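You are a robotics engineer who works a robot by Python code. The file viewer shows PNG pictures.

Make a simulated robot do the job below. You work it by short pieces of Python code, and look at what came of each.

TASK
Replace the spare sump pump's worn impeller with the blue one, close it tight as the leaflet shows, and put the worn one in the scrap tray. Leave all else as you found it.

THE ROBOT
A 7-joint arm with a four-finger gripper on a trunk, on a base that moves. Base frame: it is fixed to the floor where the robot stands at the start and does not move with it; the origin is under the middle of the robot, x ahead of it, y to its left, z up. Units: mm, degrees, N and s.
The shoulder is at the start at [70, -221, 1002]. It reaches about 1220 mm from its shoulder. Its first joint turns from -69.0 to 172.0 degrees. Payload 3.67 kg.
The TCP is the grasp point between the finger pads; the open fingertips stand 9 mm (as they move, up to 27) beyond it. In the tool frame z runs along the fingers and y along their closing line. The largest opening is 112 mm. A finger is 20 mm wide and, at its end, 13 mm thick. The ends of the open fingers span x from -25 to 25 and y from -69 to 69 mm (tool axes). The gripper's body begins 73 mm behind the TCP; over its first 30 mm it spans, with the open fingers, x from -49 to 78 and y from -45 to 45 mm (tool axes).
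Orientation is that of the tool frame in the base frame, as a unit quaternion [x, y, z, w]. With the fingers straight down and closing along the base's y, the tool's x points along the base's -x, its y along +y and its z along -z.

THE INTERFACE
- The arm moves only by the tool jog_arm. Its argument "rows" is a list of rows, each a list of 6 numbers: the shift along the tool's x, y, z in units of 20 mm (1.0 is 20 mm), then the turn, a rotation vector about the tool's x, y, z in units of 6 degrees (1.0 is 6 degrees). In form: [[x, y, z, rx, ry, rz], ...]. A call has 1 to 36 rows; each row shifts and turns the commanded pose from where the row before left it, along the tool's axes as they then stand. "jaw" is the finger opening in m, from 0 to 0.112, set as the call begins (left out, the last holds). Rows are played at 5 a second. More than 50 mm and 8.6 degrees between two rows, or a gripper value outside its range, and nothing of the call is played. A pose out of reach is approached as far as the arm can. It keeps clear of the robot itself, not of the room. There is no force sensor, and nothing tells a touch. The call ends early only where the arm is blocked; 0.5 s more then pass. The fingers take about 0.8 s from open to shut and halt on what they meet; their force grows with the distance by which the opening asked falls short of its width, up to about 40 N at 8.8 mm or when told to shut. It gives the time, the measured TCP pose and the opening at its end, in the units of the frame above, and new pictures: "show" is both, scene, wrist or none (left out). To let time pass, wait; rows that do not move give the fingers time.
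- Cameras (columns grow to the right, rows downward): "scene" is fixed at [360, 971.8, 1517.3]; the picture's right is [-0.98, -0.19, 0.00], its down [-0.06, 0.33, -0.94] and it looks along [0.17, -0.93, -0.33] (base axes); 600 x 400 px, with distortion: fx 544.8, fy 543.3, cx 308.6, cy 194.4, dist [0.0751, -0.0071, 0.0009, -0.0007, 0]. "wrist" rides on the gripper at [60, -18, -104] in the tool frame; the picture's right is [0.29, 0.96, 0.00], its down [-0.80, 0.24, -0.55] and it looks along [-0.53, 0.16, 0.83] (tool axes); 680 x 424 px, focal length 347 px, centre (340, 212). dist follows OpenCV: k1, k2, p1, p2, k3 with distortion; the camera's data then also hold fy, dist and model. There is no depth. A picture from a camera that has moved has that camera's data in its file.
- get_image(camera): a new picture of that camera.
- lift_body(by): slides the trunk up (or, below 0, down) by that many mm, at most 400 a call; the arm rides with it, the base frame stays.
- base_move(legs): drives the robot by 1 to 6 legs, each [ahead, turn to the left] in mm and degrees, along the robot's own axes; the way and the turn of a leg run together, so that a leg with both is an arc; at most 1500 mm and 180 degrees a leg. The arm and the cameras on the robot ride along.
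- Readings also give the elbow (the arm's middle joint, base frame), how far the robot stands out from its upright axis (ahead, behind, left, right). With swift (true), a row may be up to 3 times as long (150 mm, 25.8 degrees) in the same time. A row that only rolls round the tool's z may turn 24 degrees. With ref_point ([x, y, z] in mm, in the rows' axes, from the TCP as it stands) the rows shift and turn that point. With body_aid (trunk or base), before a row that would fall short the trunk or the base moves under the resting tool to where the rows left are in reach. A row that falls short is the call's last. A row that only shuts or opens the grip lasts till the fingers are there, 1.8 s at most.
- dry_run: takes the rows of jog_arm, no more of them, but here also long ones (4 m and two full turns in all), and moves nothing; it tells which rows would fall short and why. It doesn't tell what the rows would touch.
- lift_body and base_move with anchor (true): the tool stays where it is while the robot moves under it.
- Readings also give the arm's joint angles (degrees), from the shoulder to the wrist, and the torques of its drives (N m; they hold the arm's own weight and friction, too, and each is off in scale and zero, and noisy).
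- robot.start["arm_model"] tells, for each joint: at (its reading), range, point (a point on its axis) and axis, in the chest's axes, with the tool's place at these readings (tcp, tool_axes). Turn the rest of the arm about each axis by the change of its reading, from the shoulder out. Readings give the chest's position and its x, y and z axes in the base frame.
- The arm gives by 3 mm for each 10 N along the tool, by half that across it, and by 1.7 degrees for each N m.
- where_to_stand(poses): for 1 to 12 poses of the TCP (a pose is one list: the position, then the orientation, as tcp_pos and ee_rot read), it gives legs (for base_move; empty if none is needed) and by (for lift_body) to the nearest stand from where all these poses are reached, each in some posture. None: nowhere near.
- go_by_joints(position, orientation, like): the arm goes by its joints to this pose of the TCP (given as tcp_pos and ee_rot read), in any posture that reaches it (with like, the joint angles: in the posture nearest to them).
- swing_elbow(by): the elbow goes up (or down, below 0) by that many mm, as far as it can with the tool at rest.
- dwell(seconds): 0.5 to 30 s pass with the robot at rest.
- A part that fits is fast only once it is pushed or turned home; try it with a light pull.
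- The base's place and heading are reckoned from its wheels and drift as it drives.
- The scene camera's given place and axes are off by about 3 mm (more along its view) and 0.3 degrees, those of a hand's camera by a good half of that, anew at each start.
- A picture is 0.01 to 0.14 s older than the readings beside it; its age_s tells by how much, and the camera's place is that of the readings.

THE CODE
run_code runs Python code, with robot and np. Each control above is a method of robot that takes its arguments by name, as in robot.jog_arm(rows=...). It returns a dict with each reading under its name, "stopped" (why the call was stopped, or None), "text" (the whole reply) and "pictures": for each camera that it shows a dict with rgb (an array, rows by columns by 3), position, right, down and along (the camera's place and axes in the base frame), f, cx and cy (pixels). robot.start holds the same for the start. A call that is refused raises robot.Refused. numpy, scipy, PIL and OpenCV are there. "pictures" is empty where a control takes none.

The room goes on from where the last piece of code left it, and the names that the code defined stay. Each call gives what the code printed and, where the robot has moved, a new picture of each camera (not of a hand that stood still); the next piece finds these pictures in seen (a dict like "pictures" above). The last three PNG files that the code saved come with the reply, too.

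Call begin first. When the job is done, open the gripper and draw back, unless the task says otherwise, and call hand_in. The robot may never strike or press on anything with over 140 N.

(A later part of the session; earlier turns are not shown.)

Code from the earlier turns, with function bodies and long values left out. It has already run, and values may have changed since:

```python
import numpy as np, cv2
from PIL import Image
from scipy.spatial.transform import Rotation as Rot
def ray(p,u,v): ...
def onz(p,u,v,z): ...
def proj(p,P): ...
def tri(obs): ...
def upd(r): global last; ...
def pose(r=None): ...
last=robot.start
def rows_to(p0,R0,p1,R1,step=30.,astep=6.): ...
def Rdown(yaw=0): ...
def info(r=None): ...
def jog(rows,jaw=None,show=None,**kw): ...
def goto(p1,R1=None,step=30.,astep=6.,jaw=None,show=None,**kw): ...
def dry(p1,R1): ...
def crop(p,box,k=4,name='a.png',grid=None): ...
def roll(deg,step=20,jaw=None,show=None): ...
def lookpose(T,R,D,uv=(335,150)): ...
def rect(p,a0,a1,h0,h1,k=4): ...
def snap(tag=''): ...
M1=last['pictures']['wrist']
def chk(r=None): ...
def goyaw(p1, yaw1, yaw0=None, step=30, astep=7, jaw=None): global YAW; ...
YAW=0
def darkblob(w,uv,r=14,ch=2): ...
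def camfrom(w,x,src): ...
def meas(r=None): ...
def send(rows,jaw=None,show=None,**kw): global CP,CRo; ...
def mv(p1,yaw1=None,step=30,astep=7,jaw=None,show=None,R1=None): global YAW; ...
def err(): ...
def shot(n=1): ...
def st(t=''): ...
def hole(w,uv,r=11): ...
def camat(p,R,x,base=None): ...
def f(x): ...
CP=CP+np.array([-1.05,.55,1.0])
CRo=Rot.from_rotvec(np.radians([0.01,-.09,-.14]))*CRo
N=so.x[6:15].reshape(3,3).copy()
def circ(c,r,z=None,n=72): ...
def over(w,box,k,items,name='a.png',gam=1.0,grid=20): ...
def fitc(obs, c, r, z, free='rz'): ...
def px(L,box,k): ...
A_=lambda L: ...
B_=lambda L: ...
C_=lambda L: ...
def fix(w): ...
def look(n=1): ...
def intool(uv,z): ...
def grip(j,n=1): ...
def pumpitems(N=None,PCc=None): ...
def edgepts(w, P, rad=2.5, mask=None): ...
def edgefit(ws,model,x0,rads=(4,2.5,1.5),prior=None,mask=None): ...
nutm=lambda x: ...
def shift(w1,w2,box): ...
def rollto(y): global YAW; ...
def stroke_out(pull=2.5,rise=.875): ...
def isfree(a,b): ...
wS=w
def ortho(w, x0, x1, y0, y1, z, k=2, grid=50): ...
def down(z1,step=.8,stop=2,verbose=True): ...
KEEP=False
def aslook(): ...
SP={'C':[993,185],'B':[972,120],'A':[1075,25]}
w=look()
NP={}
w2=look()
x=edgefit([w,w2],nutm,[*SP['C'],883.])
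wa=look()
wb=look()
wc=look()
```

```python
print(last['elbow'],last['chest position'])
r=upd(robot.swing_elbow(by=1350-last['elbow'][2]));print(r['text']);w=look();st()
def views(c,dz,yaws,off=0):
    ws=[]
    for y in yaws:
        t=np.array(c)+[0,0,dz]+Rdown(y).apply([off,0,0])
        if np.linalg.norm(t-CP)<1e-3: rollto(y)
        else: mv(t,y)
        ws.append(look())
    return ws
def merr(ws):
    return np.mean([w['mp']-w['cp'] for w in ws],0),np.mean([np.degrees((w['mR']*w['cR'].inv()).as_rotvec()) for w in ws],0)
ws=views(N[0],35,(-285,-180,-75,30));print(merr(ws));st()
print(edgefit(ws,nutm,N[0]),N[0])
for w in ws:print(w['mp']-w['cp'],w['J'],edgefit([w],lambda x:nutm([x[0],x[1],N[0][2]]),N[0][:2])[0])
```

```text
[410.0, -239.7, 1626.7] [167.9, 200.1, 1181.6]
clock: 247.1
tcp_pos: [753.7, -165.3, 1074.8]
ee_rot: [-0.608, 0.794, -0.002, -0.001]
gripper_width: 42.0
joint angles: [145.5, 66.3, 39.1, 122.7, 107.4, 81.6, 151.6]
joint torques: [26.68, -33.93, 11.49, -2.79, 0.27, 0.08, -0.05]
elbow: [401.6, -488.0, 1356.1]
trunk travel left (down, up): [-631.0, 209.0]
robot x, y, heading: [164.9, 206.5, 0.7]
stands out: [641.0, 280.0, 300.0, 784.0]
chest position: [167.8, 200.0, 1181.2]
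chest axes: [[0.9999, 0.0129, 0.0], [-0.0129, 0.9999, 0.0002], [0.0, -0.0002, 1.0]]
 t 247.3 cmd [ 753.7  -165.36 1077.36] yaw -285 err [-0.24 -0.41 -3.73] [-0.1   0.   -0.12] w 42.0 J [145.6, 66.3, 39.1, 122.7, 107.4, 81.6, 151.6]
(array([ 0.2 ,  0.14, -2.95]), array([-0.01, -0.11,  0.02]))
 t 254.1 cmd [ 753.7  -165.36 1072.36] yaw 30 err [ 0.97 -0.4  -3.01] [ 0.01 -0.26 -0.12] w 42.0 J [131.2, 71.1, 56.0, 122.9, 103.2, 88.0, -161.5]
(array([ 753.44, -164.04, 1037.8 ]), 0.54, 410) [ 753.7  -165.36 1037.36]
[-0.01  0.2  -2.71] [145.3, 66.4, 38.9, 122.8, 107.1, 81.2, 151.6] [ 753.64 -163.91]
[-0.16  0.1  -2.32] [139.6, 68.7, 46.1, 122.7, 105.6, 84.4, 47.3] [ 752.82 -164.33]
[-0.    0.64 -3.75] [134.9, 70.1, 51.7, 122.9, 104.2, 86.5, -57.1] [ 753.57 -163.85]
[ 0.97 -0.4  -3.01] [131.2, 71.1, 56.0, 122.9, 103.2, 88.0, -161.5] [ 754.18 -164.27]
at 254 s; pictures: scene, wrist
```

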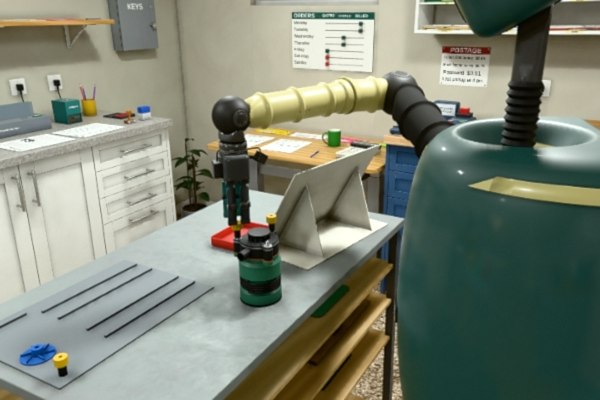

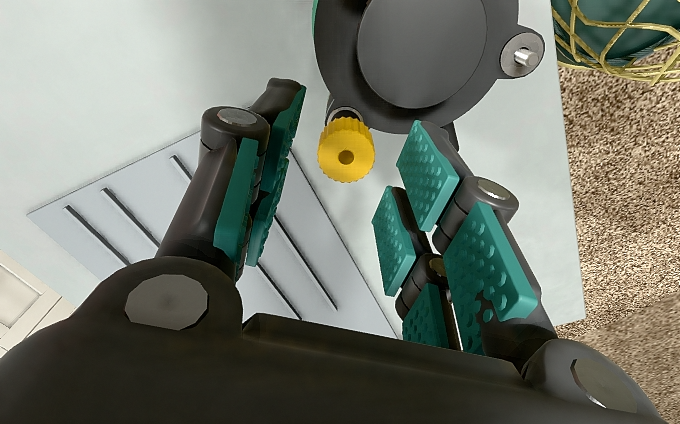

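```python
def anchor(ws,rot=True):
    global CP,CRo
    a,b=merr(ws);CP=CP+a
    if rot:CRo=Rot.from_rotvec(np.radians(b))*CRo
    print('anchor',a,b)
anchor(ws);NA=edgefit(ws,nutm,N[0])[0];NA[2]=1037.5
def unscrew(c,nmax=7,first=4):
    mv(c+[0,0,8],step=8);rollto(-285)
    for i in range(nmax):
        if i: grip(42)
        rollto(-285);grip(12);wdt=last['gripper_width']
        if i==0: mv(CP+[0,0,.1],YAW+30,astep=3)
        mv(CP+[0,0,1.05],30,astep=8.4);a=look()
        print(i+1,'w',wdt,'err',a['mp']-CP,'J7',last['joint angles'][6],end=' ')
        if i+1>=first:
            mv(CP+[0,0,2.5]);b=look();print(shift(a,b,(334,108,372,130)),b['mp'][2]-a['mp'][2],end='')
            if isfree(a,b):print(' free');return a,b
            mv(CP-[0,0,2.5])
        print()
    return a,b
a,b=unscrew(NA)
mv(CP+[0,0,2]);c=look();print(shift(a,c,(334,108,372,130)),c['mp'][2]-a['mp'][2]);st()
Image.fromarray(np.hstack([crop(w,(280,70,410,230),4,None,20) for w in (a,b,c)])).save('a.png')
```

```text
anchor [ 0.2   0.14 -2.95] [-0.01 -0.11  0.02]
1 w 22.7 err [ 0.3  -0.5  -0.02] J7 -161.4 
2 w 22.6 err [-0.4  -0.92  0.21] J7 -161.4 
3 w 21.7 err [-0.59 -1.01 -2.34] J7 -161.4 
4 w 21.8 err [-0.37 -0.62 -3.71] J7 -161.1 (array([0., 0.]), 1.0) 0.02864533869455954
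5 w 22.1 err [ 0.68 -0.05 -4.3 ] J7 -161.1 (array([-0.25,  0.25]), 0.93) 1.159405341092679 free
(array([-1.25, -1.75]), 0.77) 3.5599912602342556
 t 326.9 cmd [ 753.44 -164.04 1055.35] yaw 30 err [-0.13  0.73 -5.24] [-0.07 -0.19 -0.25] w 22.1 J [129.1, 71.4, 56.2, 123.5, 101.6, 86.6, -160.8]
at 327 s; pictures: scene, wrist, a.png
```

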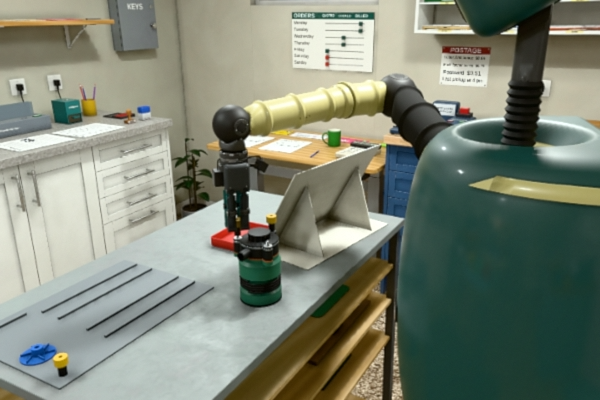

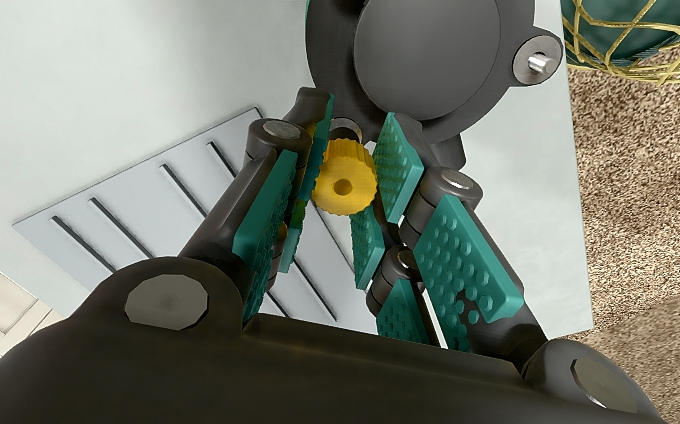

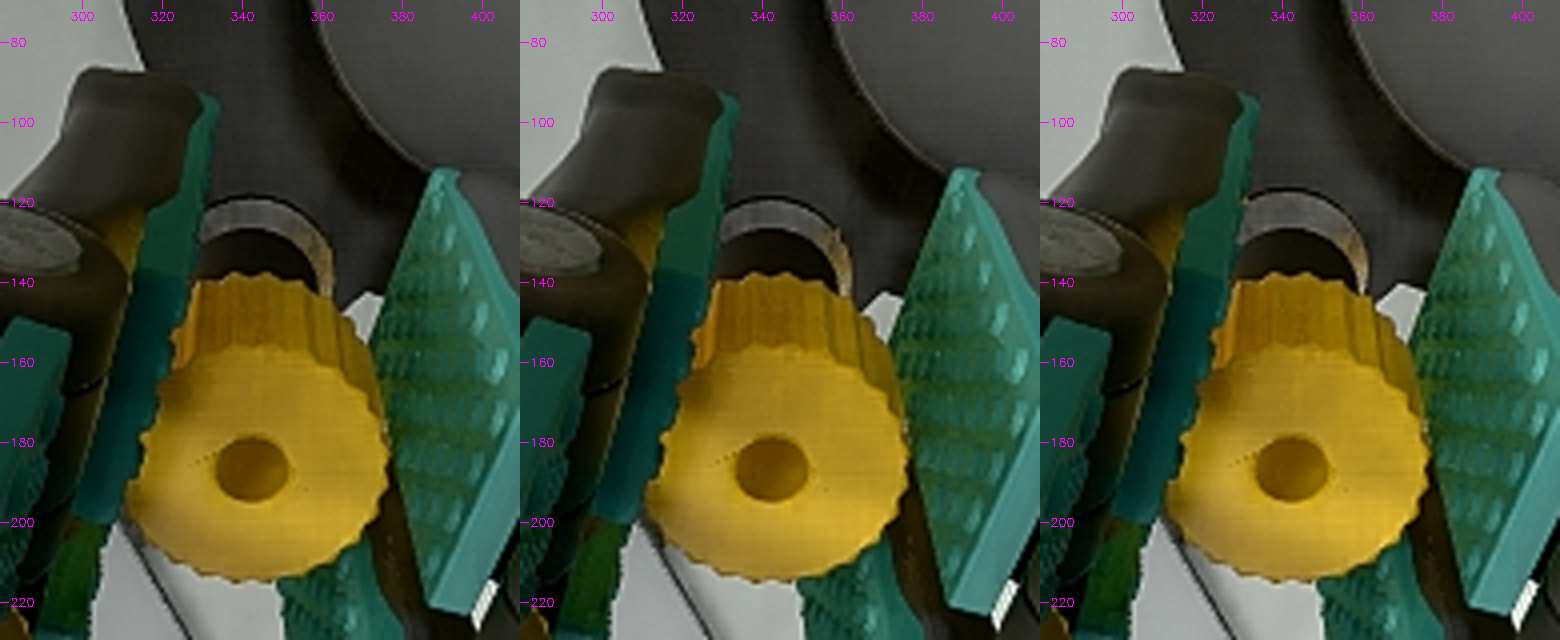

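```python
print(last['text'])
def covm(x):
    return [circ(x,26.5,x[2]+17.6),circ(x,46.2)]
for w in ws+[a,b,c]:
    print(w['mp'],w['cp'],edgefit([w],covm,[703.2,-172.5,996]))
mv(CP+[0,0,4],step=2);d=look();print(shift(a,d,(334,108,372,130)),d['mp'][2]-a['mp'][2]);st()
over(d,(280,0,580,230),5,covm([703.2,-172.5,996])+[circ(NA,10,997.4),circ(N[2],10,997.4)],'a.png',.7);
```

```text
clock: 326.9
tcp_pos: [753.2, -163.8, 1049.8]
ee_rot: [-0.256, 0.967, -0.001, 0.001]
gripper_width: 22.1
joint angles: [129.1, 71.4, 56.2, 123.5, 101.6, 86.6, -160.8]
joint torques: [24.66, -27.16, 12.16, -1.54, 0.06, 0.09, 0.08]
elbow: [413.6, -502.0, 1290.5]
joints allow a turn about the tool's z of: [330.0, -10.0]
trunk travel left (down, up): [-631.0, 209.0]
robot x, y, heading: [164.9, 206.5, 0.7]
stands out: [638.0, 280.0, 300.0, 796.0]
chest position: [167.8, 199.1, 1185.5]
chest axes: [[0.9999, 0.0129, -0.0002], [-0.0129, 0.9999, 0.0006], [0.0002, -0.0006, 1.0]]
[ 753.69 -165.16 1069.65] [ 753.7  -165.36 1072.36] (array([ 703.37, -172.11,  996.79]), 0.25, 113)
[ 753.54 -165.26 1070.04] [ 753.7  -165.36 1072.36] (array([ 703.82, -172.16,  998.55]), 0.31, 113)
[ 753.7  -164.72 1068.61] [ 753.7  -165.36 1072.36] (array([ 703.32, -172.17,  994.8 ]), 0.25, 86)
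[ 754.67 -165.76 1069.35] [ 753.7  -165.36 1072.36] (array([ 703.89, -172.37,  996.29]), 0.29, 82)
[ 754.12 -164.09 1046.55] [ 753.44 -164.04 1050.85] (array([ 703.49, -172.83,  996.9 ]), 0.28, 77)
[ 753.78 -164.05 1047.71] [ 753.44 -164.04 1053.35] (array([ 703.62, -172.59,  997.2 ]), 0.28, 67)
[ 753.3  -163.32 1050.11] [ 753.44 -164.04 1055.35] (array([ 703.28, -172.07,  996.75]), 0.28, 75)
(array([-0.25, -4.25]), 0.7) 8.114977585957604
 t 328.0 cmd [ 753.44 -164.04 1059.35] yaw 30 err [-0.04 -0.   -4.68] [-0.08 -0.13 -0.22] w 22.1 J [129.3, 71.3, 56.3, 123.3, 101.9, 86.9, -160.9]
at 328 s; pictures: scene, wrist, a.png
```

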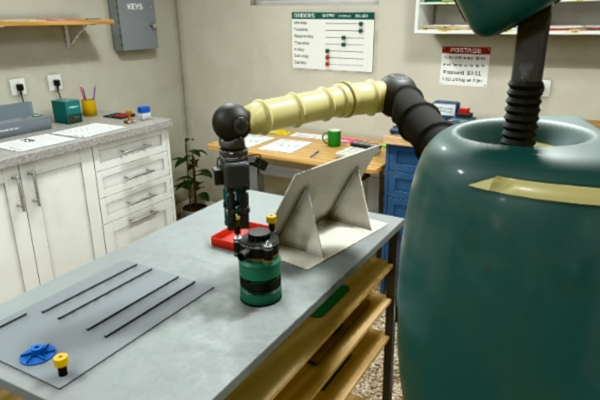

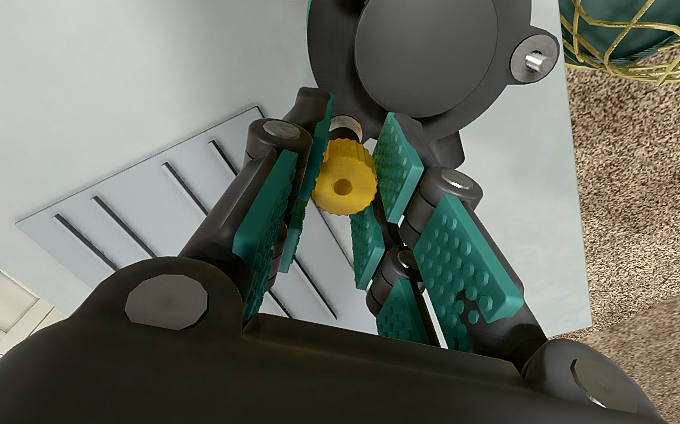

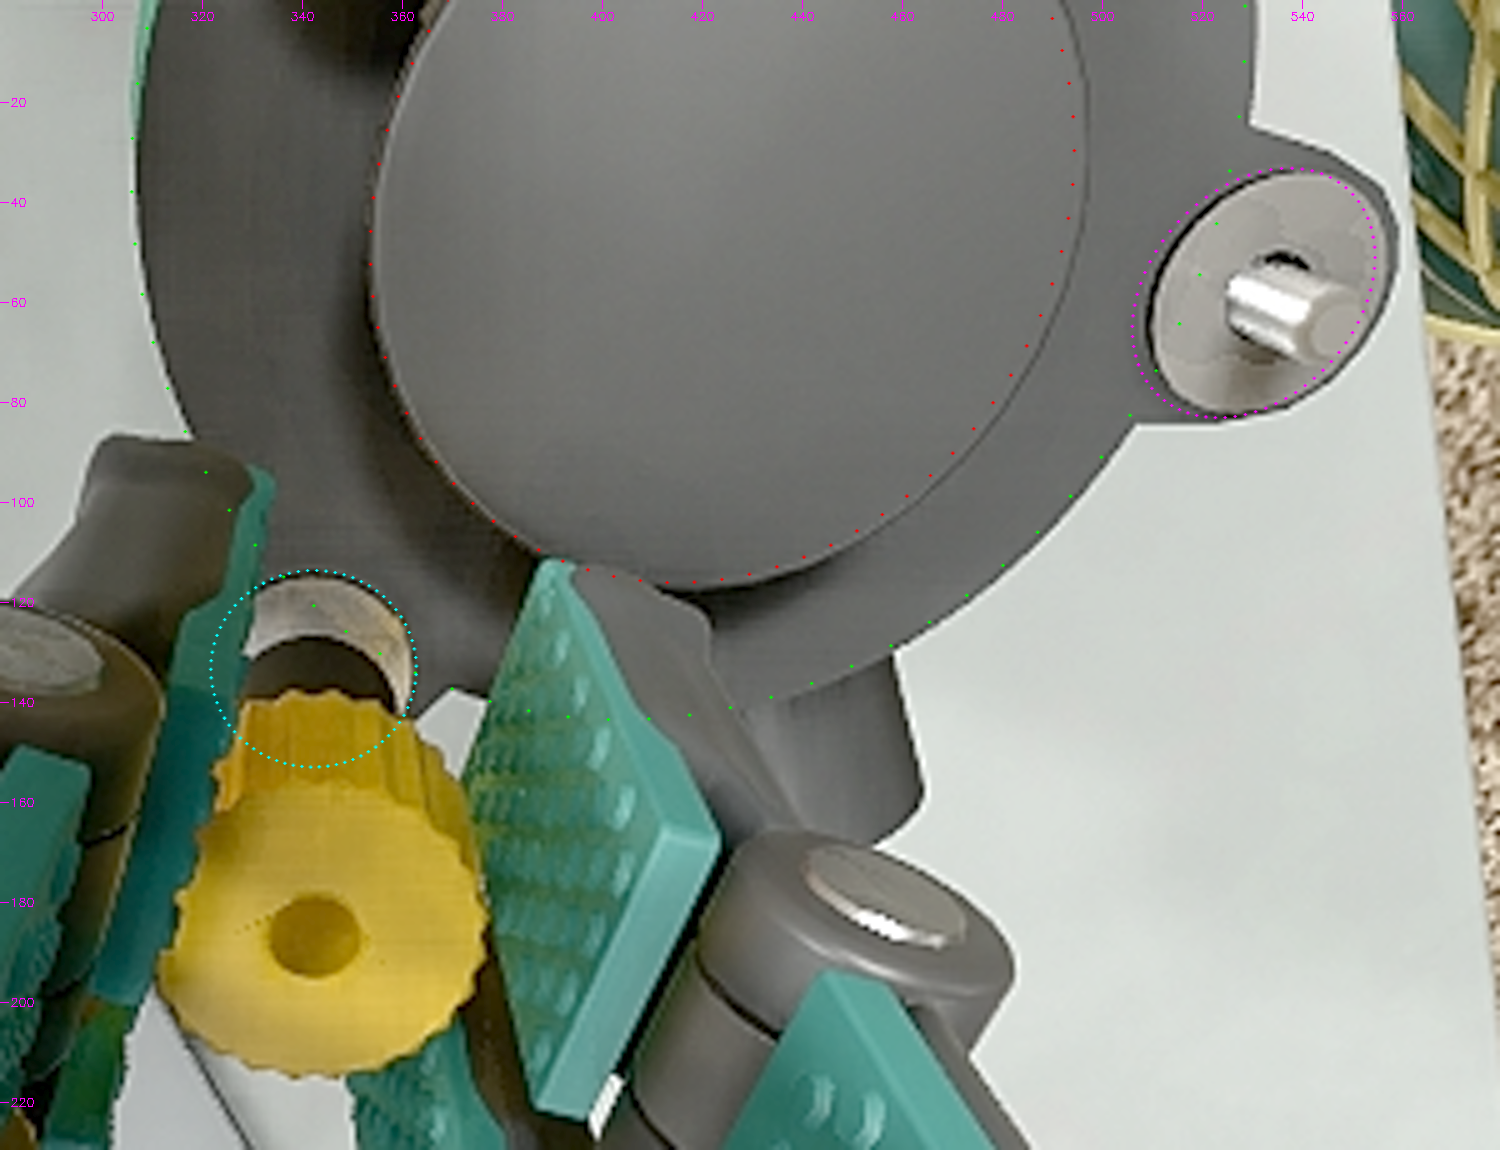

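```python
anchor([c,d],False)
mv(CP+[0,0,12],step=3);mv(CP+[0,0,45],step=10);w=look();st();print(last['chest position'])
def place_nut(key,yaw=-40):
    mv([860,(CP[1]+SP[key][1])/2,1100],-10);mv([*SP[key],960],yaw);mv([*SP[key],903],step=10);w=look();st();print(last['chest position'])
    anchor([w],False)
    mv([*SP[key],894],step=3)
    ws=down(886,.8)
    return ws
ws=place_nut('A')
```

```text
anchor [-0.09  0.36 -4.96] [-0.08 -0.16 -0.24]
 t 330.9 cmd [ 753.35 -163.68 1111.39] yaw 30 err [-0.1   0.39  0.07] [ 0.02 -0.2  -0.24] w 22.1 J [133.4, 70.5, 58.4, 121.7, 106.5, 91.4, -161.5]
[167.8, 199.1, 1185.5]
 t 337.0 cmd [1075.   25.  903.] yaw -40 err [ 0.99 -0.09 -1.19] [-0.18  0.01  0.09] w 22.1 J [105.5, 28.1, 55.3, 74.8, 111.5, 68.6, -100.9]
[167.4, 198.9, 1181.4]
anchor [ 0.99 -0.09 -1.19] [-0.18  0.01  0.09]
893.2 [ 0.08 -2.23  0.06] -0.55 | 892.4 [-1.19 -2.32 -0.35] -1.2 | 891.6 [-1.58 -2.58  0.19] -0.26 | 890.8 [-1.59 -2.57 -0.37] -1.37 | 890.0 [-1.57 -1.19  0.34] -0.09 | 889.2 [-1.21 -2.95  0.57] -0.57 | 888.4 [-1.1  -1.66  1.36] -0.01 | 887.6 [-1.04 -1.66  2.15] -0.01 | 886.8 [-1.04 -1.69  2.95] -0.0 | 
contact near 888.4000000000004
at 343 s; pictures: scene, wrist
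```

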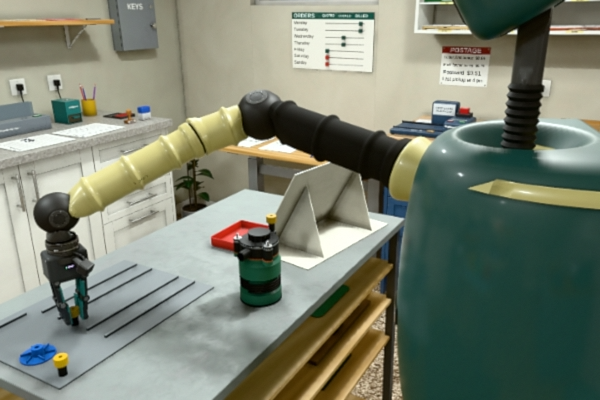

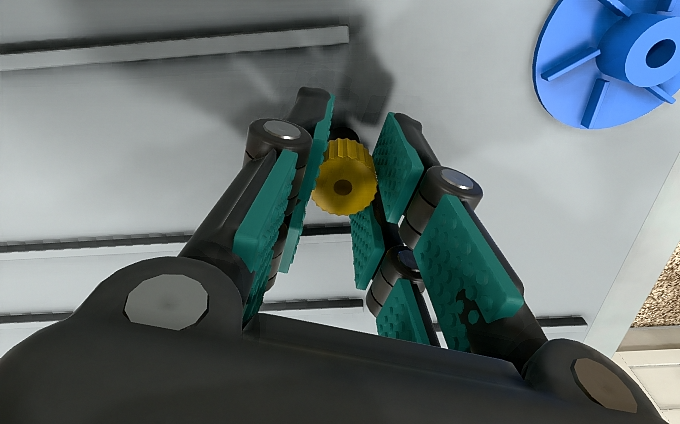

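```python
def release_nut(key):
    mv([CP[0],CP[1],888.9]);grip(22);grip(42);w=look();st()
    mv(CP+[0,0,40],step=10);w2=look()
    x=edgefit([w,w2],lambda x:nutm([x[0],x[1],882.5]),w['mp'][:2]);print(x);NP[key]=np.r_[x[0],882.5]
release_nut('A')
def elbow_to(z=1350,tol=50):
    if abs(last['elbow'][2]-z)>tol:
        print('elbow',last['elbow'],end='->');r=upd(robot.swing_elbow(by=z-last['elbow'][2]));print(last['elbow'])
mv([880,-50,1110],-40);mv(N[1]+[0,0,75],-40);elbow_to(1320)
ws=views(N[1],38,(25,-80,-180,-280));anchor(ws);st();print(last['elbow'],last['chest position'])
NB=edgefit(ws,nutm,N[1])[0];print(NB,N[1]);NB[2]=1037.5
```

```text
t 344.9 cmd [1075.    25.   888.9] yaw -40 err [-0.52 -1.97  0.26] [-0.11  0.03  0.12] w 42.5 J [104.7, 28.2, 55.2, 74.9, 111.1, 67.7, -100.8]
(array([1073.96,   22.11]), 0.43, 171)
elbow [323.1, -529.3, 1251.3]->[305.7, -521.0, 1319.8]
anchor [-1.86 -0.95  1.95] [-0.11  0.12 -0.07]
 t 360.8 cmd [ 682.63 -221.37 1077.45] yaw -280 err [ 0.91 -0.51 -0.18] [ 0.14 -0.17 -0.01] w 42.5 J [157.3, 80.7, 33.7, 128.8, 103.3, 92.8, 144.4]
[316.3, -529.0, 1268.3] [166.8, 198.8, 1181.7]
[ 684.57 -220.17 1037.21] [ 684.48 -220.42 1037.5 ]
at 361 s; pictures: scene, wrist
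```

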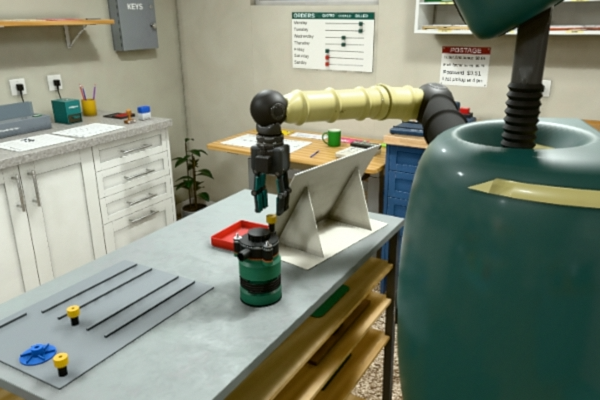

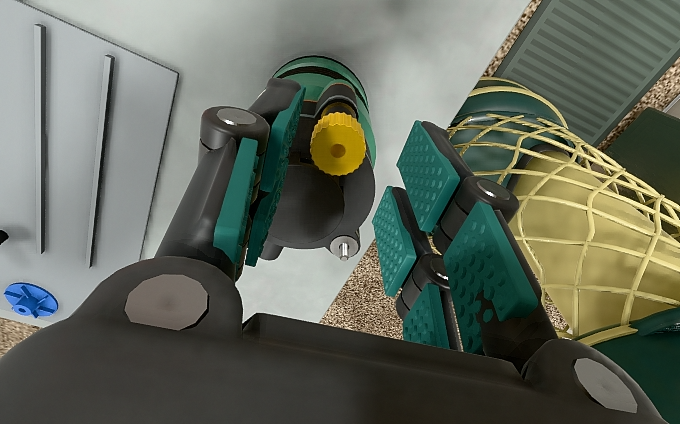

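```python
def unscrew(c,nmax=7,first=3,y0=-285,y1=30,dz=8,op=42,cl=12,rise=1.0):
    mv(c+[0,0,dz],step=8);rollto(y0)
    for i in range(nmax):
        if i: grip(op)
        rollto(y0);w=look();print(i+1,'open: err',w['mp']-CP,end=' ');grip(cl);wdt=last['gripper_width']
        if i==0: mv(CP+[0,0,.1],YAW+30,astep=3)
        mv(CP+[0,0,rise],y1,astep=8.4);a=look()
        print('w',wdt,'z',a['mp'][2].round(1),'err',a['mp']-CP,'J7',last['joint angles'][6],'chest',last['chest position'][2],'el',last['elbow'][2],end=' ')
        if i+1>=first:
            mv(CP+[0,0,2.5]);b=look();print(shift(a,b,(334,108,372,130)),b['mp'][2]-a['mp'][2],end='')
            if isfree(a,b):print(' free');return a,b
            mv(CP-[0,0,2.5])
        print()
    return a,b
a,b=unscrew(NB)
mv(CP+[0,0,2]);c=look();print(shift(a,c,(334,108,372,130)),c['mp'][2]-a['mp'][2]);st()
Image.fromarray(np.hstack([crop(w,(280,70,410,230),4,None,20) for w in (a,b,c)])).save('a.png')
```

```text
1 open: err [ 0.28 -0.7  -0.35] w 21.9 z 1046.0 err [ 0.96  0.1  -0.55] J7 -165.3 chest 1180.8 el 1241.8 
2 open: err [ 0.18 -0.11 -1.97] w 21.8 z 1046.3 err [-0.46  0.03 -1.29] J7 -165.1 chest 1179.1 el 1242.8 
3 open: err [-0.03  0.11 -3.39] w 22.8 z 1045.3 err [-0.22 -0.25 -3.29] J7 -165.2 chest 1181.4 el 1242.4 (array([0., 0.]), 1.0) 0.036810715497267665
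4 open: err [ 0.38  0.81 -3.62] w 21.7 z 1044.9 err [ 0.13  0.21 -4.65] J7 -165.0 chest 1183.9 el 1240.2 (array([0., 0.]), 0.95) -0.003091916357334412
5 open: err [ 1.42 -0.41 -5.1 ] w 22.2 z 1046.2 err [-0.6   0.83 -4.39] J7 -165.0 chest 1177.5 el 1242.3 (array([ 0. , -1.5]), 0.82) 0.9757776851322433 free
(array([-0.25, -2.75]), 0.83) 2.5018450837635555
 t 433.4 cmd [ 684.57 -220.17 1055.1 ] yaw 30 err [ 0.31  0.68 -6.39] [ 0.2  -0.02 -0.3 ] w 22.2 J [148.6, 82.3, 40.3, 129.3, 100.7, 92.5, -164.9]
at 433 s; pictures: scene, wrist, a.png
```

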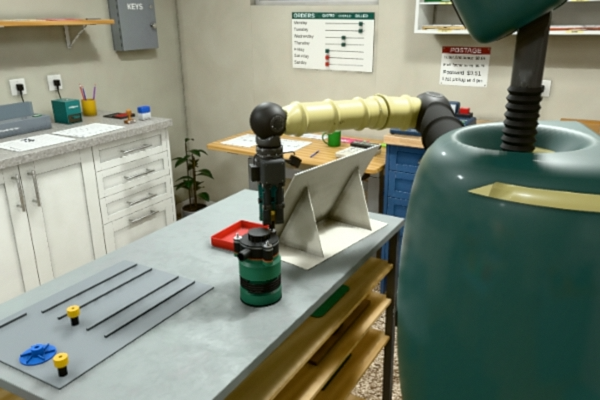

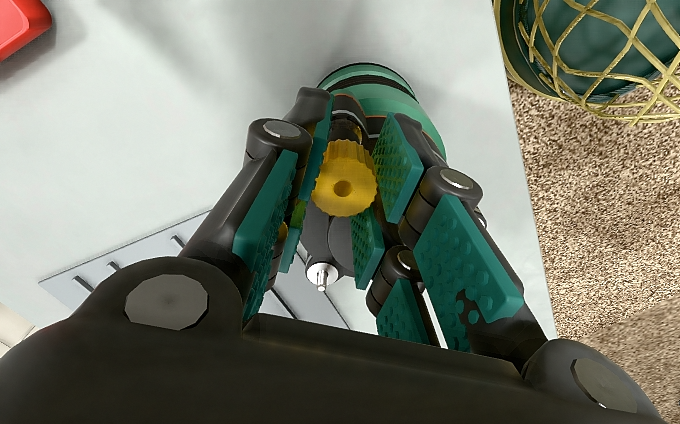

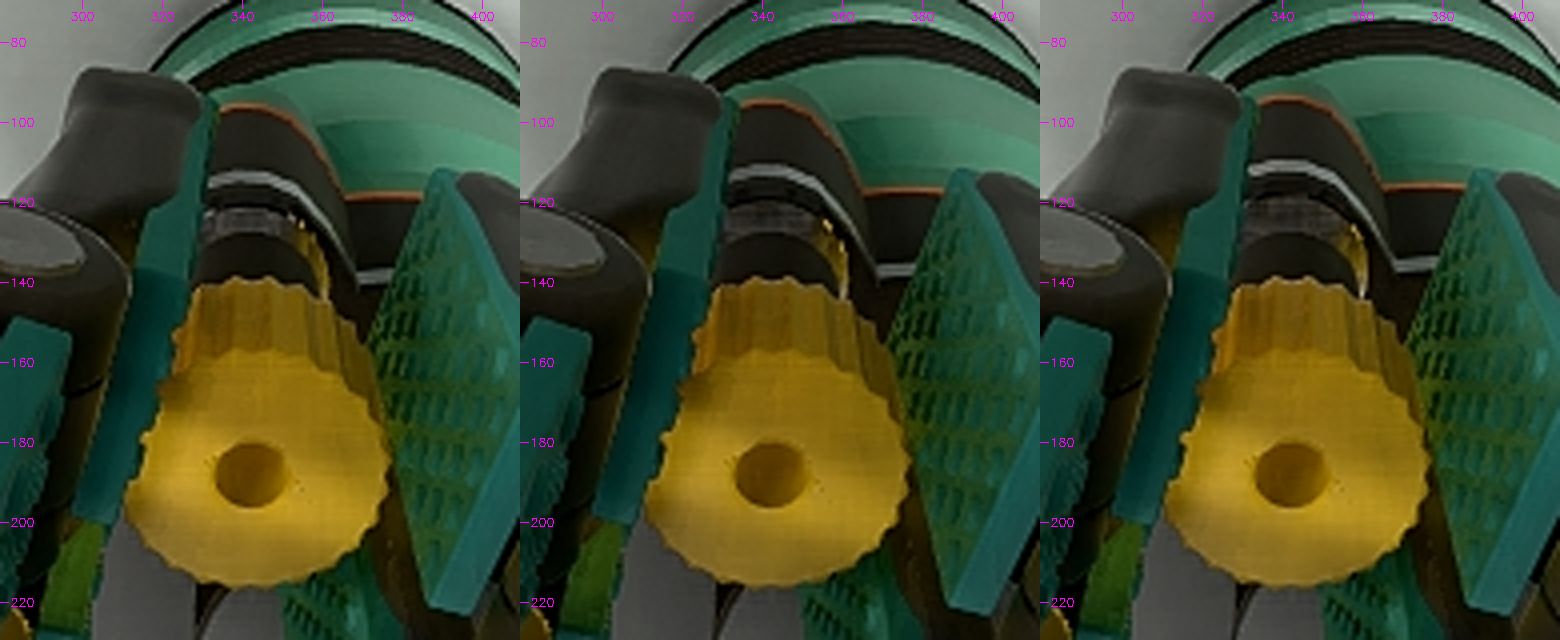

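```python
anchor([b,c],False)
def path_rows(poses):
    rows=[];pp,Rp=CP.copy(),CRo
    for pi,Ri in poses:
        q=np.round(np.r_[Rp.inv().apply(pi-pp)/20,np.degrees((Rp.inv()*Ri).as_rotvec())/6],2)
        rows.append([float(x) for x in q]);pp=pp+Rp.apply(q[:3]*20);Rp=Rp*Rot.from_rotvec(np.radians(q[3:]*6))
    return rows
def mv(p1,yaw1=None,step=30,astep=7,jaw=None,show=None,R1=None,ease=False):
    global YAW
    p1=np.array(p1,float);y0=YAW
    if yaw1 is None:yaw1=YAW
    E0=Rdown(y0).inv()*CRo
    E1=TILT if R1 is None else Rdown(yaw1).inv()*R1
    dE=(E0.inv()*E1).as_rotvec()
    n=int(max(1,np.ceil(np.linalg.norm(p1-CP)/step),np.ceil((abs(yaw1-y0)+np.degrees(np.linalg.norm(dE)))/astep)))
    if ease:
        n=int(np.ceil(n*1.6))+2;S=[.5-.5*np.cos(np.pi*i/n) for i in range(1,n+1)]
    else: S=[i/n for i in range(1,n+1)]
    rows=path_rows([(CP+(p1-CP)*s_,Rdown(y0+(yaw1-y0)*s_)*E0*Rot.from_rotvec(dE*s_)) for s_ in S])
    YAW=yaw1
    return send(rows,jaw,show)
TILT=Rot.identity()
def rollto(y):
    global YAW
    d=y-YAW;tot=int(round(-d/6*100));n=int(np.ceil(abs(d)/20))
    if n:
        cum=np.round(np.linspace(0,tot,n+1));send([[0,0,0,0,0,float(x)/100] for x in np.diff(cum)])
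    YAW=y
mv(CP+[0,0,14],step=3);mv(CP+[0,0,45],step=10);w=look();st()
def place_nut(key,yaw=-40):
    mv([860,(CP[1]+SP[key][1])/2,1100],-10);mv([*SP[key],960],yaw);mv([*SP[key],903],step=10);w=look();st();print(last['chest position'])
    mv([*SP[key],893],step=3)
    ws=down(884,.8)
    return ws
ws=place_nut('B')
```

```text
anchor [ 0.24  0.44 -6.16] [ 0.17 -0.03 -0.3 ]
 t 436.8 cmd [ 684.82 -219.74 1107.94] yaw 30 err [ 0.85 -0.6  -0.26] [ 0.15 -0.04 -0.31] w 22.2 J [152.3, 80.6, 43.2, 127.3, 106.0, 96.7, -165.2]
 t 443.3 cmd [972.   119.91 902.94] yaw -40 err [-0.1  -2.05  1.46] [-0.23 -0.07 -0.11] w 22.2 J [115.1, 23.3, 46.2, 92.1, 115.5, 58.9, -86.6]
[167.5, 199.4, 1177.2]
892.1 [ 1.32 -1.21  0.88] -0.1 | 891.3 [ 0.63 -0.06  0.67] -1.01 | 890.5 [ 0.76 -1.63 -0.08] -1.56 | 889.7 [1.14 0.08 0.74] 0.02 | 888.9 [ 2.37 -0.31  0.8 ] -0.74 | 888.1 [ 0.5  -0.4   0.86] -0.74 | 887.3 [ 0.62 -0.35  1.57] -0.09 | 886.5 [ 0.71 -0.52  2.36] -0.01 | 
contact near 888.1442166146533
at 449 s; pictures: scene, wrist
```

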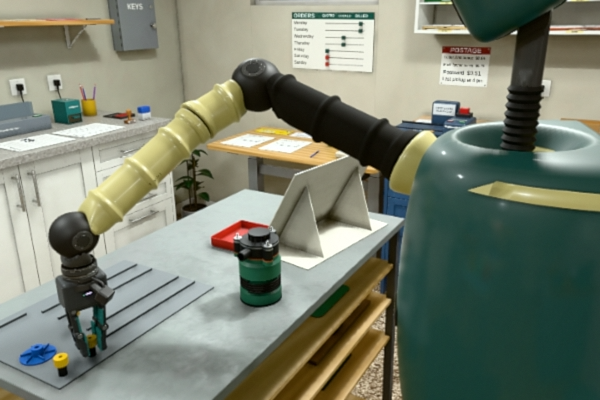

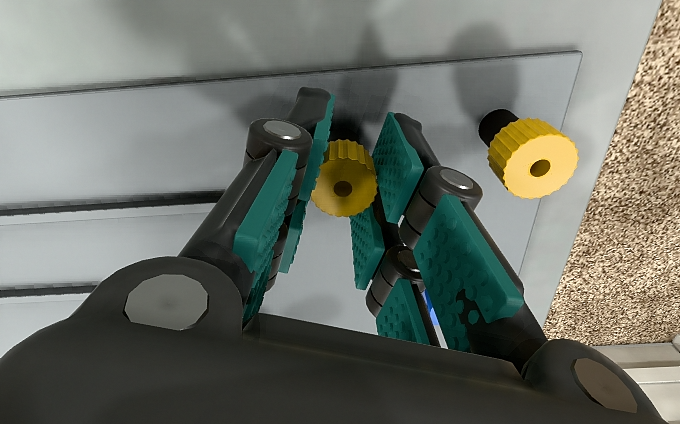

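```python
def release_nut(key,z):
    mv([CP[0],CP[1],z]);grip(22);grip(42);w=look();st()
    mv(CP+[0,0,40],step=10);w2=look()
    x=edgefit([w,w2],lambda x:nutm([x[0],x[1],882.5]),w['mp'][:2]);print(x);NP[key]=np.r_[x[0],882.5]
release_nut('B',887.6)
mv([850,0,1100],-60,jaw=.112);mv([703,-172,1080],-60);elbow_to(1330)
PCc=np.array([703.4,-172.3,996.])
SV=[]
for y in (-8,-68,-128,-188,-248,-280):
    mv(PCc+[0,0,62]+Rdown(y).apply([12,-4,0]),y);SV.append(look())
anchor(SV);st()
print(edgefit(SV,covm,PCc))
ims=[over(w,(200,10,480,290),2,[circ(q,10,997.4) for q in (NA,NB,N[2])]+[circ(q,2.5,1006,24) for q in (NA,NB,N[2])],None,.8) for w in SV]
Image.fromarray(np.vstack([np.hstack(ims[:3]),np.hstack(ims[3:])])).save('a.png')
```

```text
t 451.2 cmd [972.   119.91 887.54] yaw -40 err [ 1.35 -0.97  0.7 ] [-0.16 -0.04 -0.11] w 41.6 J [114.0, 22.8, 45.7, 91.7, 115.0, 57.6, -86.4]
(array([973.66, 118.51]), 0.5, 169)
anchor [-0.2  -0.43  0.05] [ 0.05 -0.   -0.31]
 t 472.5 cmd [ 705.06 -185.28 1057.99] yaw -280 err [-0.29  0.69 -0.11] [ 0.28 -0.17 -0.08] w 111.4 J [154.3, 72.5, 31.4, 128.3, 105.3, 83.6, 147.1]
(array([ 702.77, -172.57,  996.47]), 0.44, 685)
at 473 s; pictures: scene, wrist, a.png
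```

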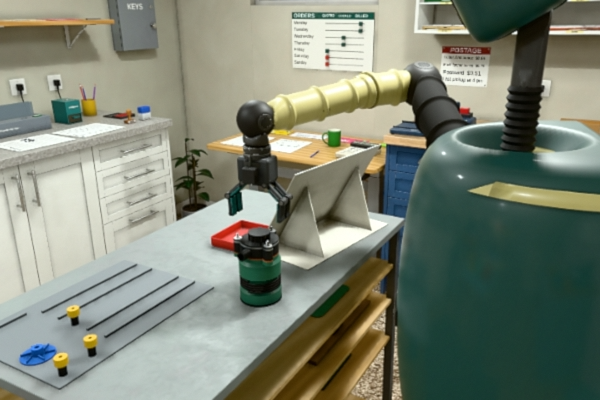

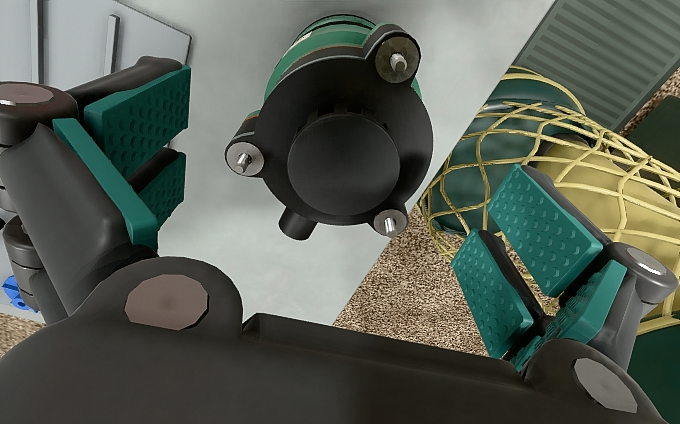

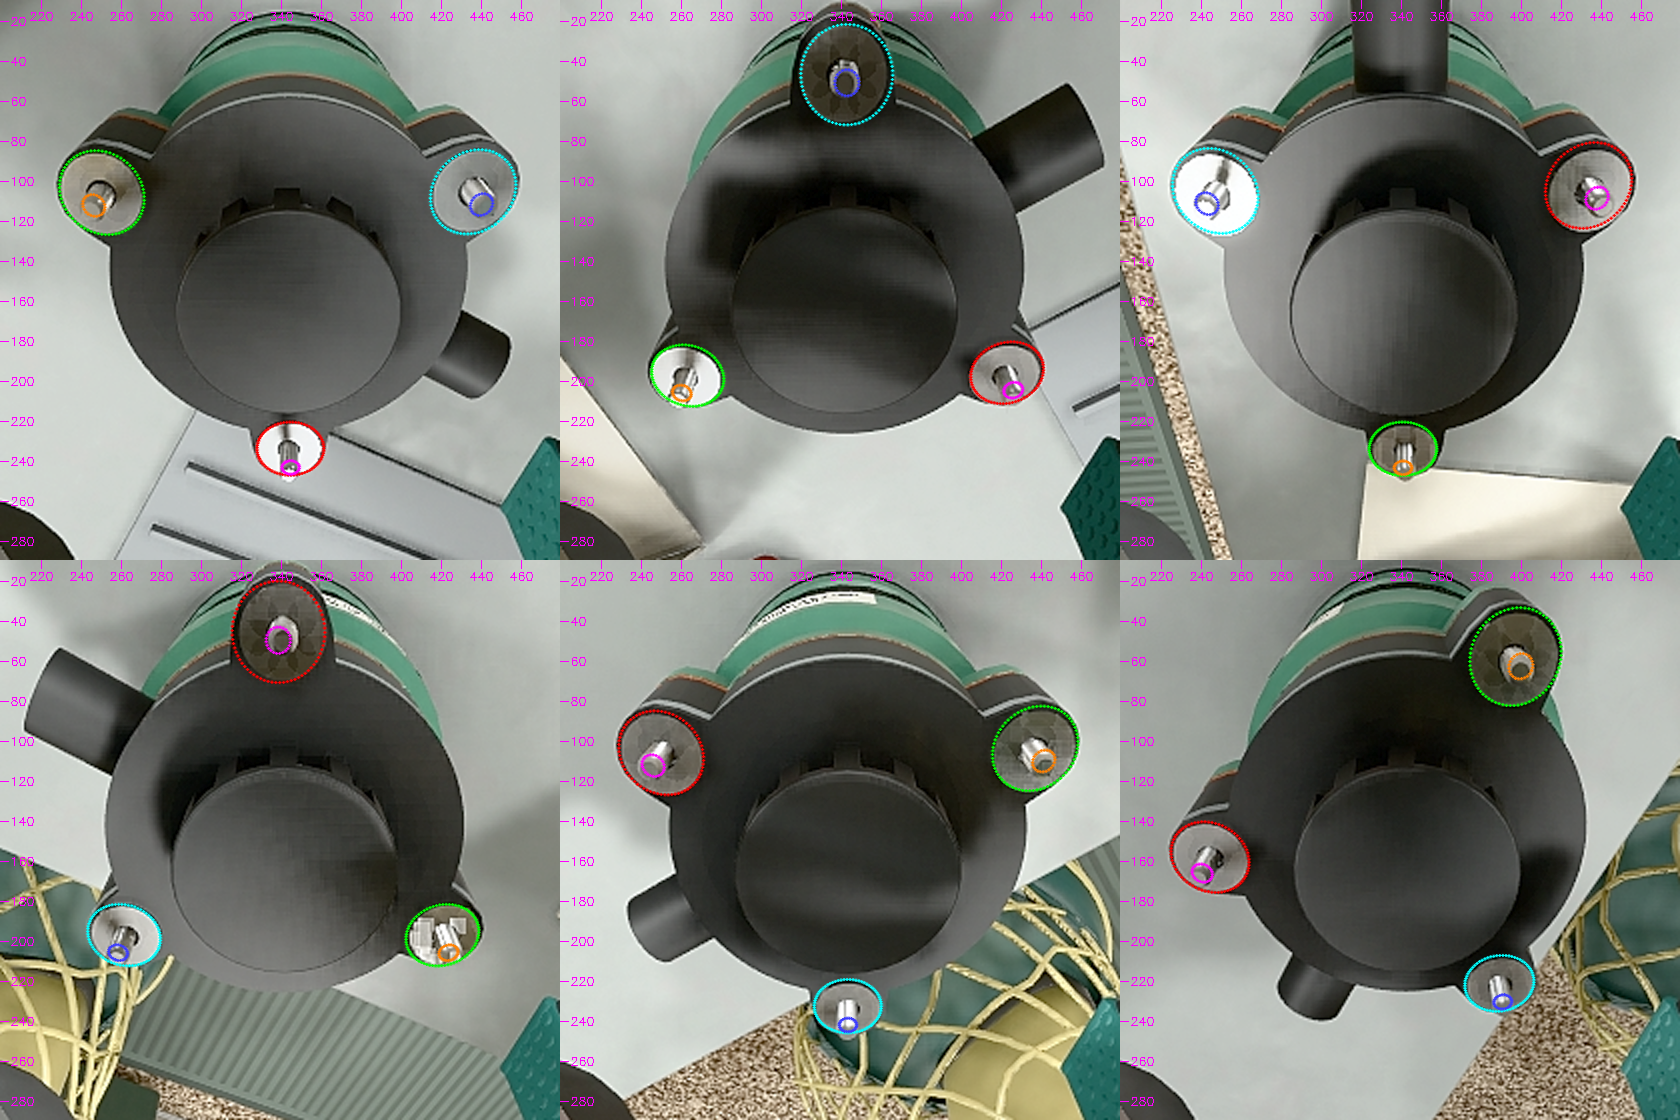

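```python
def studs(x,z=0,r=51.07):
    return [np.array([x[0]+r*np.cos(np.radians(x[2]+a)),x[1]+r*np.sin(np.radians(x[2]+a)),z]) for a in(0,-120,120)]
def covfull(x):
    return [circ(x,26.5,x[3]+17.6),circ(x,46.2,x[3])]+[circ(q,9.9,n=36) for q in studs(x,x[3]+1.5)]
X=edgefit(SV,covfull,[703,-172.5,8.9,996]);print(X);PX=X[0]
print(edgefit(SV,lambda x:[circ(PX,x[0],x[1])],[26.5,1013.6]),edgefit(SV,lambda x:[circ(PX,x[0],x[1])],[46.2,996]),edgefit(SV,lambda x:[circ(q,x[0],n=36) for q in studs(PX,x[1])],[10,997.4]))
yawC=PX[2]-30
mv([PX[0],PX[1],1062],yawC,jaw=.064);w1=look();st()
mv([PX[0],PX[1],1040],step=5);w2=look();st()
mv([PX[0],PX[1],1027],step=3);w3=look();st()
for w in(w1,w2,w3):print(edgefit([w],lambda x:covfull([*x,PX[3]]),PX[:3])[0],w['mp'])
over(w3,(160,0,520,300),4,covfull(PX),'a.png',.7);
```

```text
(array([ 702.88, -172.54,    8.97,  996.72]), 0.53, 1210)
(array([  26.6, 1014.2]), 0.51, 367) (array([ 45.96, 996.61]), 0.47, 346) (array([  9.78, 998.57]), 0.49, 531)
 t 481.3 cmd [ 702.89 -172.54 1061.99] yaw -21.0 err [ 0.06 -0.07 -0.43] [-0.06  0.    0.05] w 63.9 J [144.3, 74.4, 44.1, 128.9, 104.4, 87.8, -109.7]
 t 482.9 cmd [ 702.89 -172.55 1039.99] yaw -21.0 err [0.05 0.24 0.78] [ 0.06 -0.06 -0.01] w 63.9 J [142.9, 74.6, 43.0, 129.4, 102.5, 86.1, -109.4]
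 t 484.6 cmd [ 702.89 -172.55 1026.99] yaw -21.0 err [ 0.48 -0.4   0.11] [ 0.04 -0.05 -0.02] w 63.9 J [141.9, 74.8, 42.3, 129.7, 101.2, 84.9, -109.3]
[ 702.02 -172.78    8.44] [ 702.95 -172.61 1061.56]
[ 702.26 -172.39    8.57] [ 702.95 -172.31 1040.77]
[ 702.67 -172.86    8.46] [ 703.37 -172.95 1027.1 ]
at 485 s; pictures: scene, wrist, a.png
```

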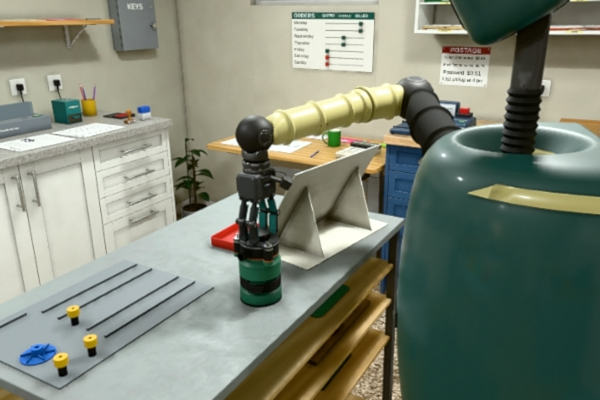

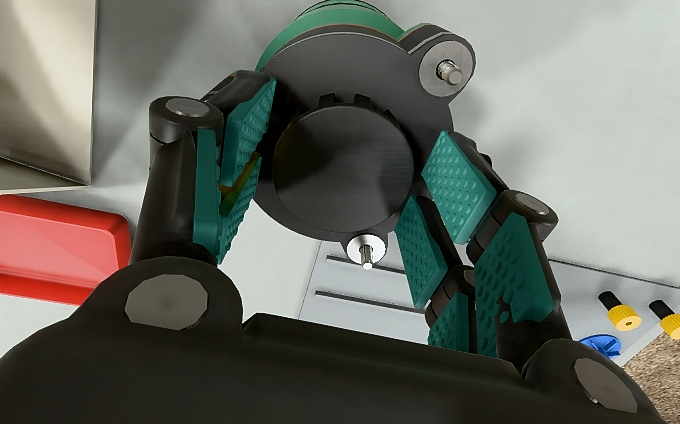

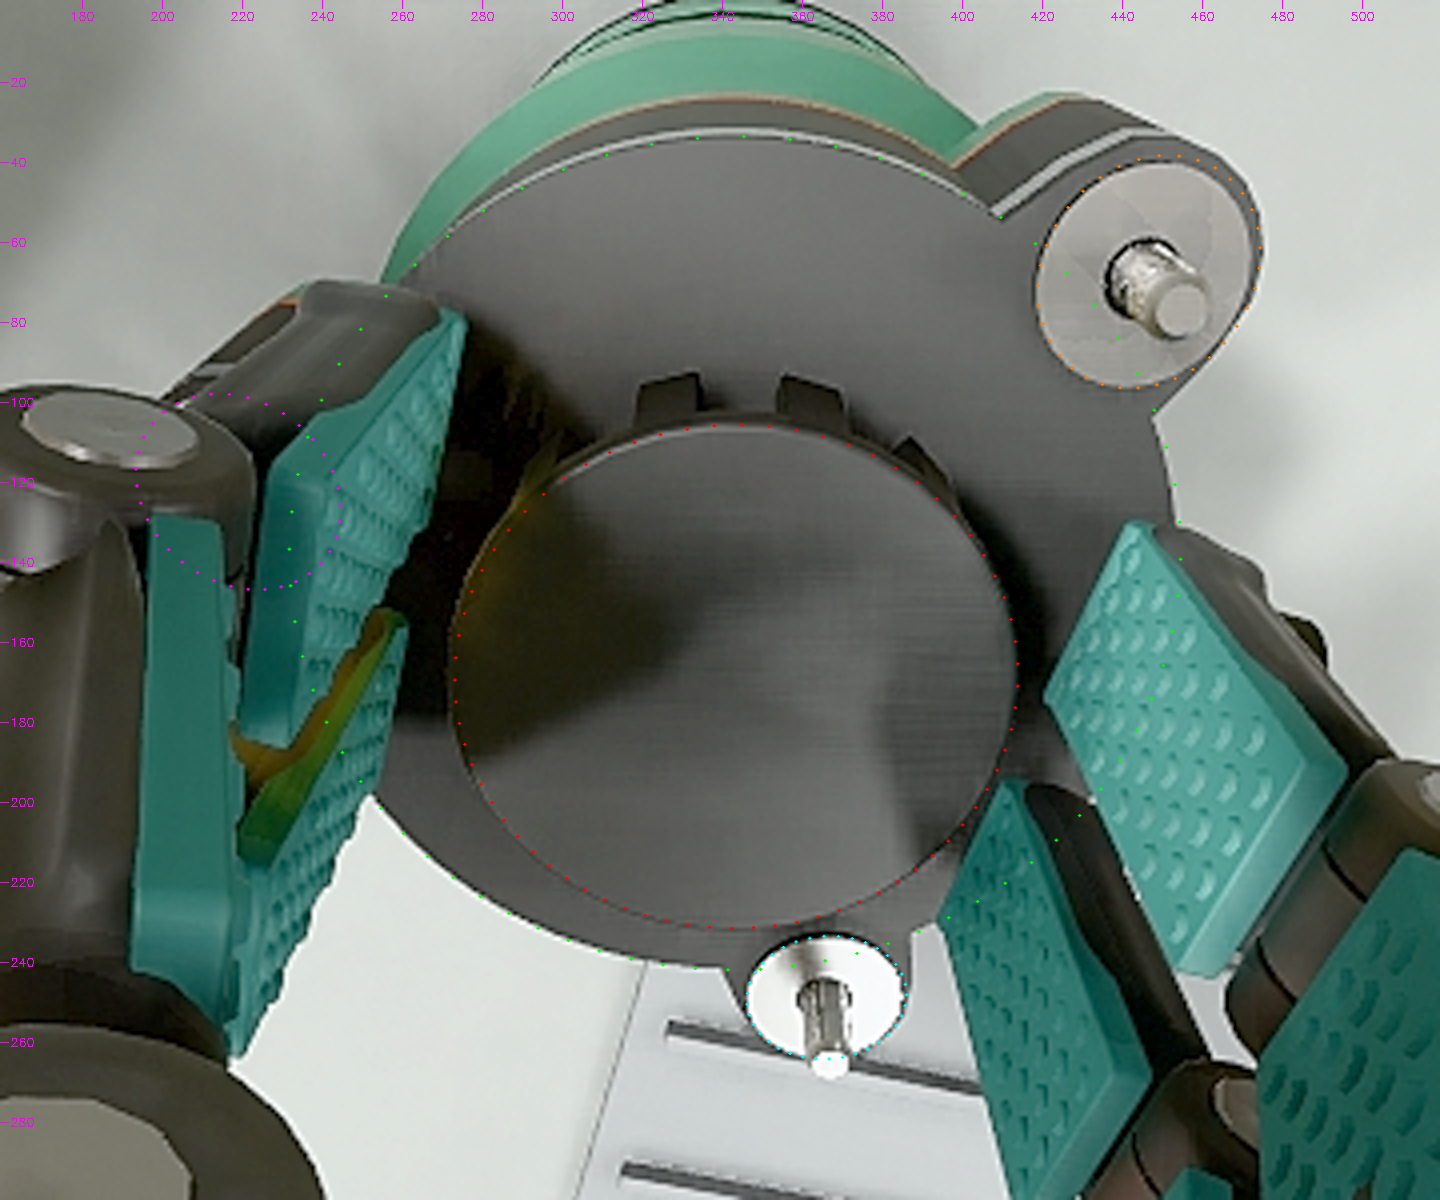

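```python
for j in(58,54.5,51,46):grip(j);print(last['gripper_width'],end=' ')
COV0=look(2);st()
LC=[COV0]
for z in (1031,1035,1039,1043,1050):
    mv([PX[0],PX[1],z],step=1);w=look();LC.append(w);print(w['mp']-CP,w['w'])
ims=[np.vstack([crop(w,(400,10,490,110),3,None,20),crop(w,(322,210,412,290),3,None,20)]) for w in LC]
Image.fromarray(np.hstack(ims)).save('a.png')
```

```text
57.4 54.3 51.9 51.9  t 487.5 cmd [ 702.89 -172.55 1026.99] yaw -21.0 err [-0.25 -0.25  0.88] [0.17 0.07 0.01] w 51.9 J [141.9, 74.8, 42.3, 129.6, 101.3, 84.9, -109.4]
[-0.5  -0.45 -0.92] 51.9
[-0.07 -0.61 -0.25] 51.9
[ 0.65  0.45 -0.06] 51.9
[-0.47 -0.22  0.61] 51.9
[-1.59 -1.08  0.6 ] 51.9
at 496 s; pictures: scene, wrist, a.png
```

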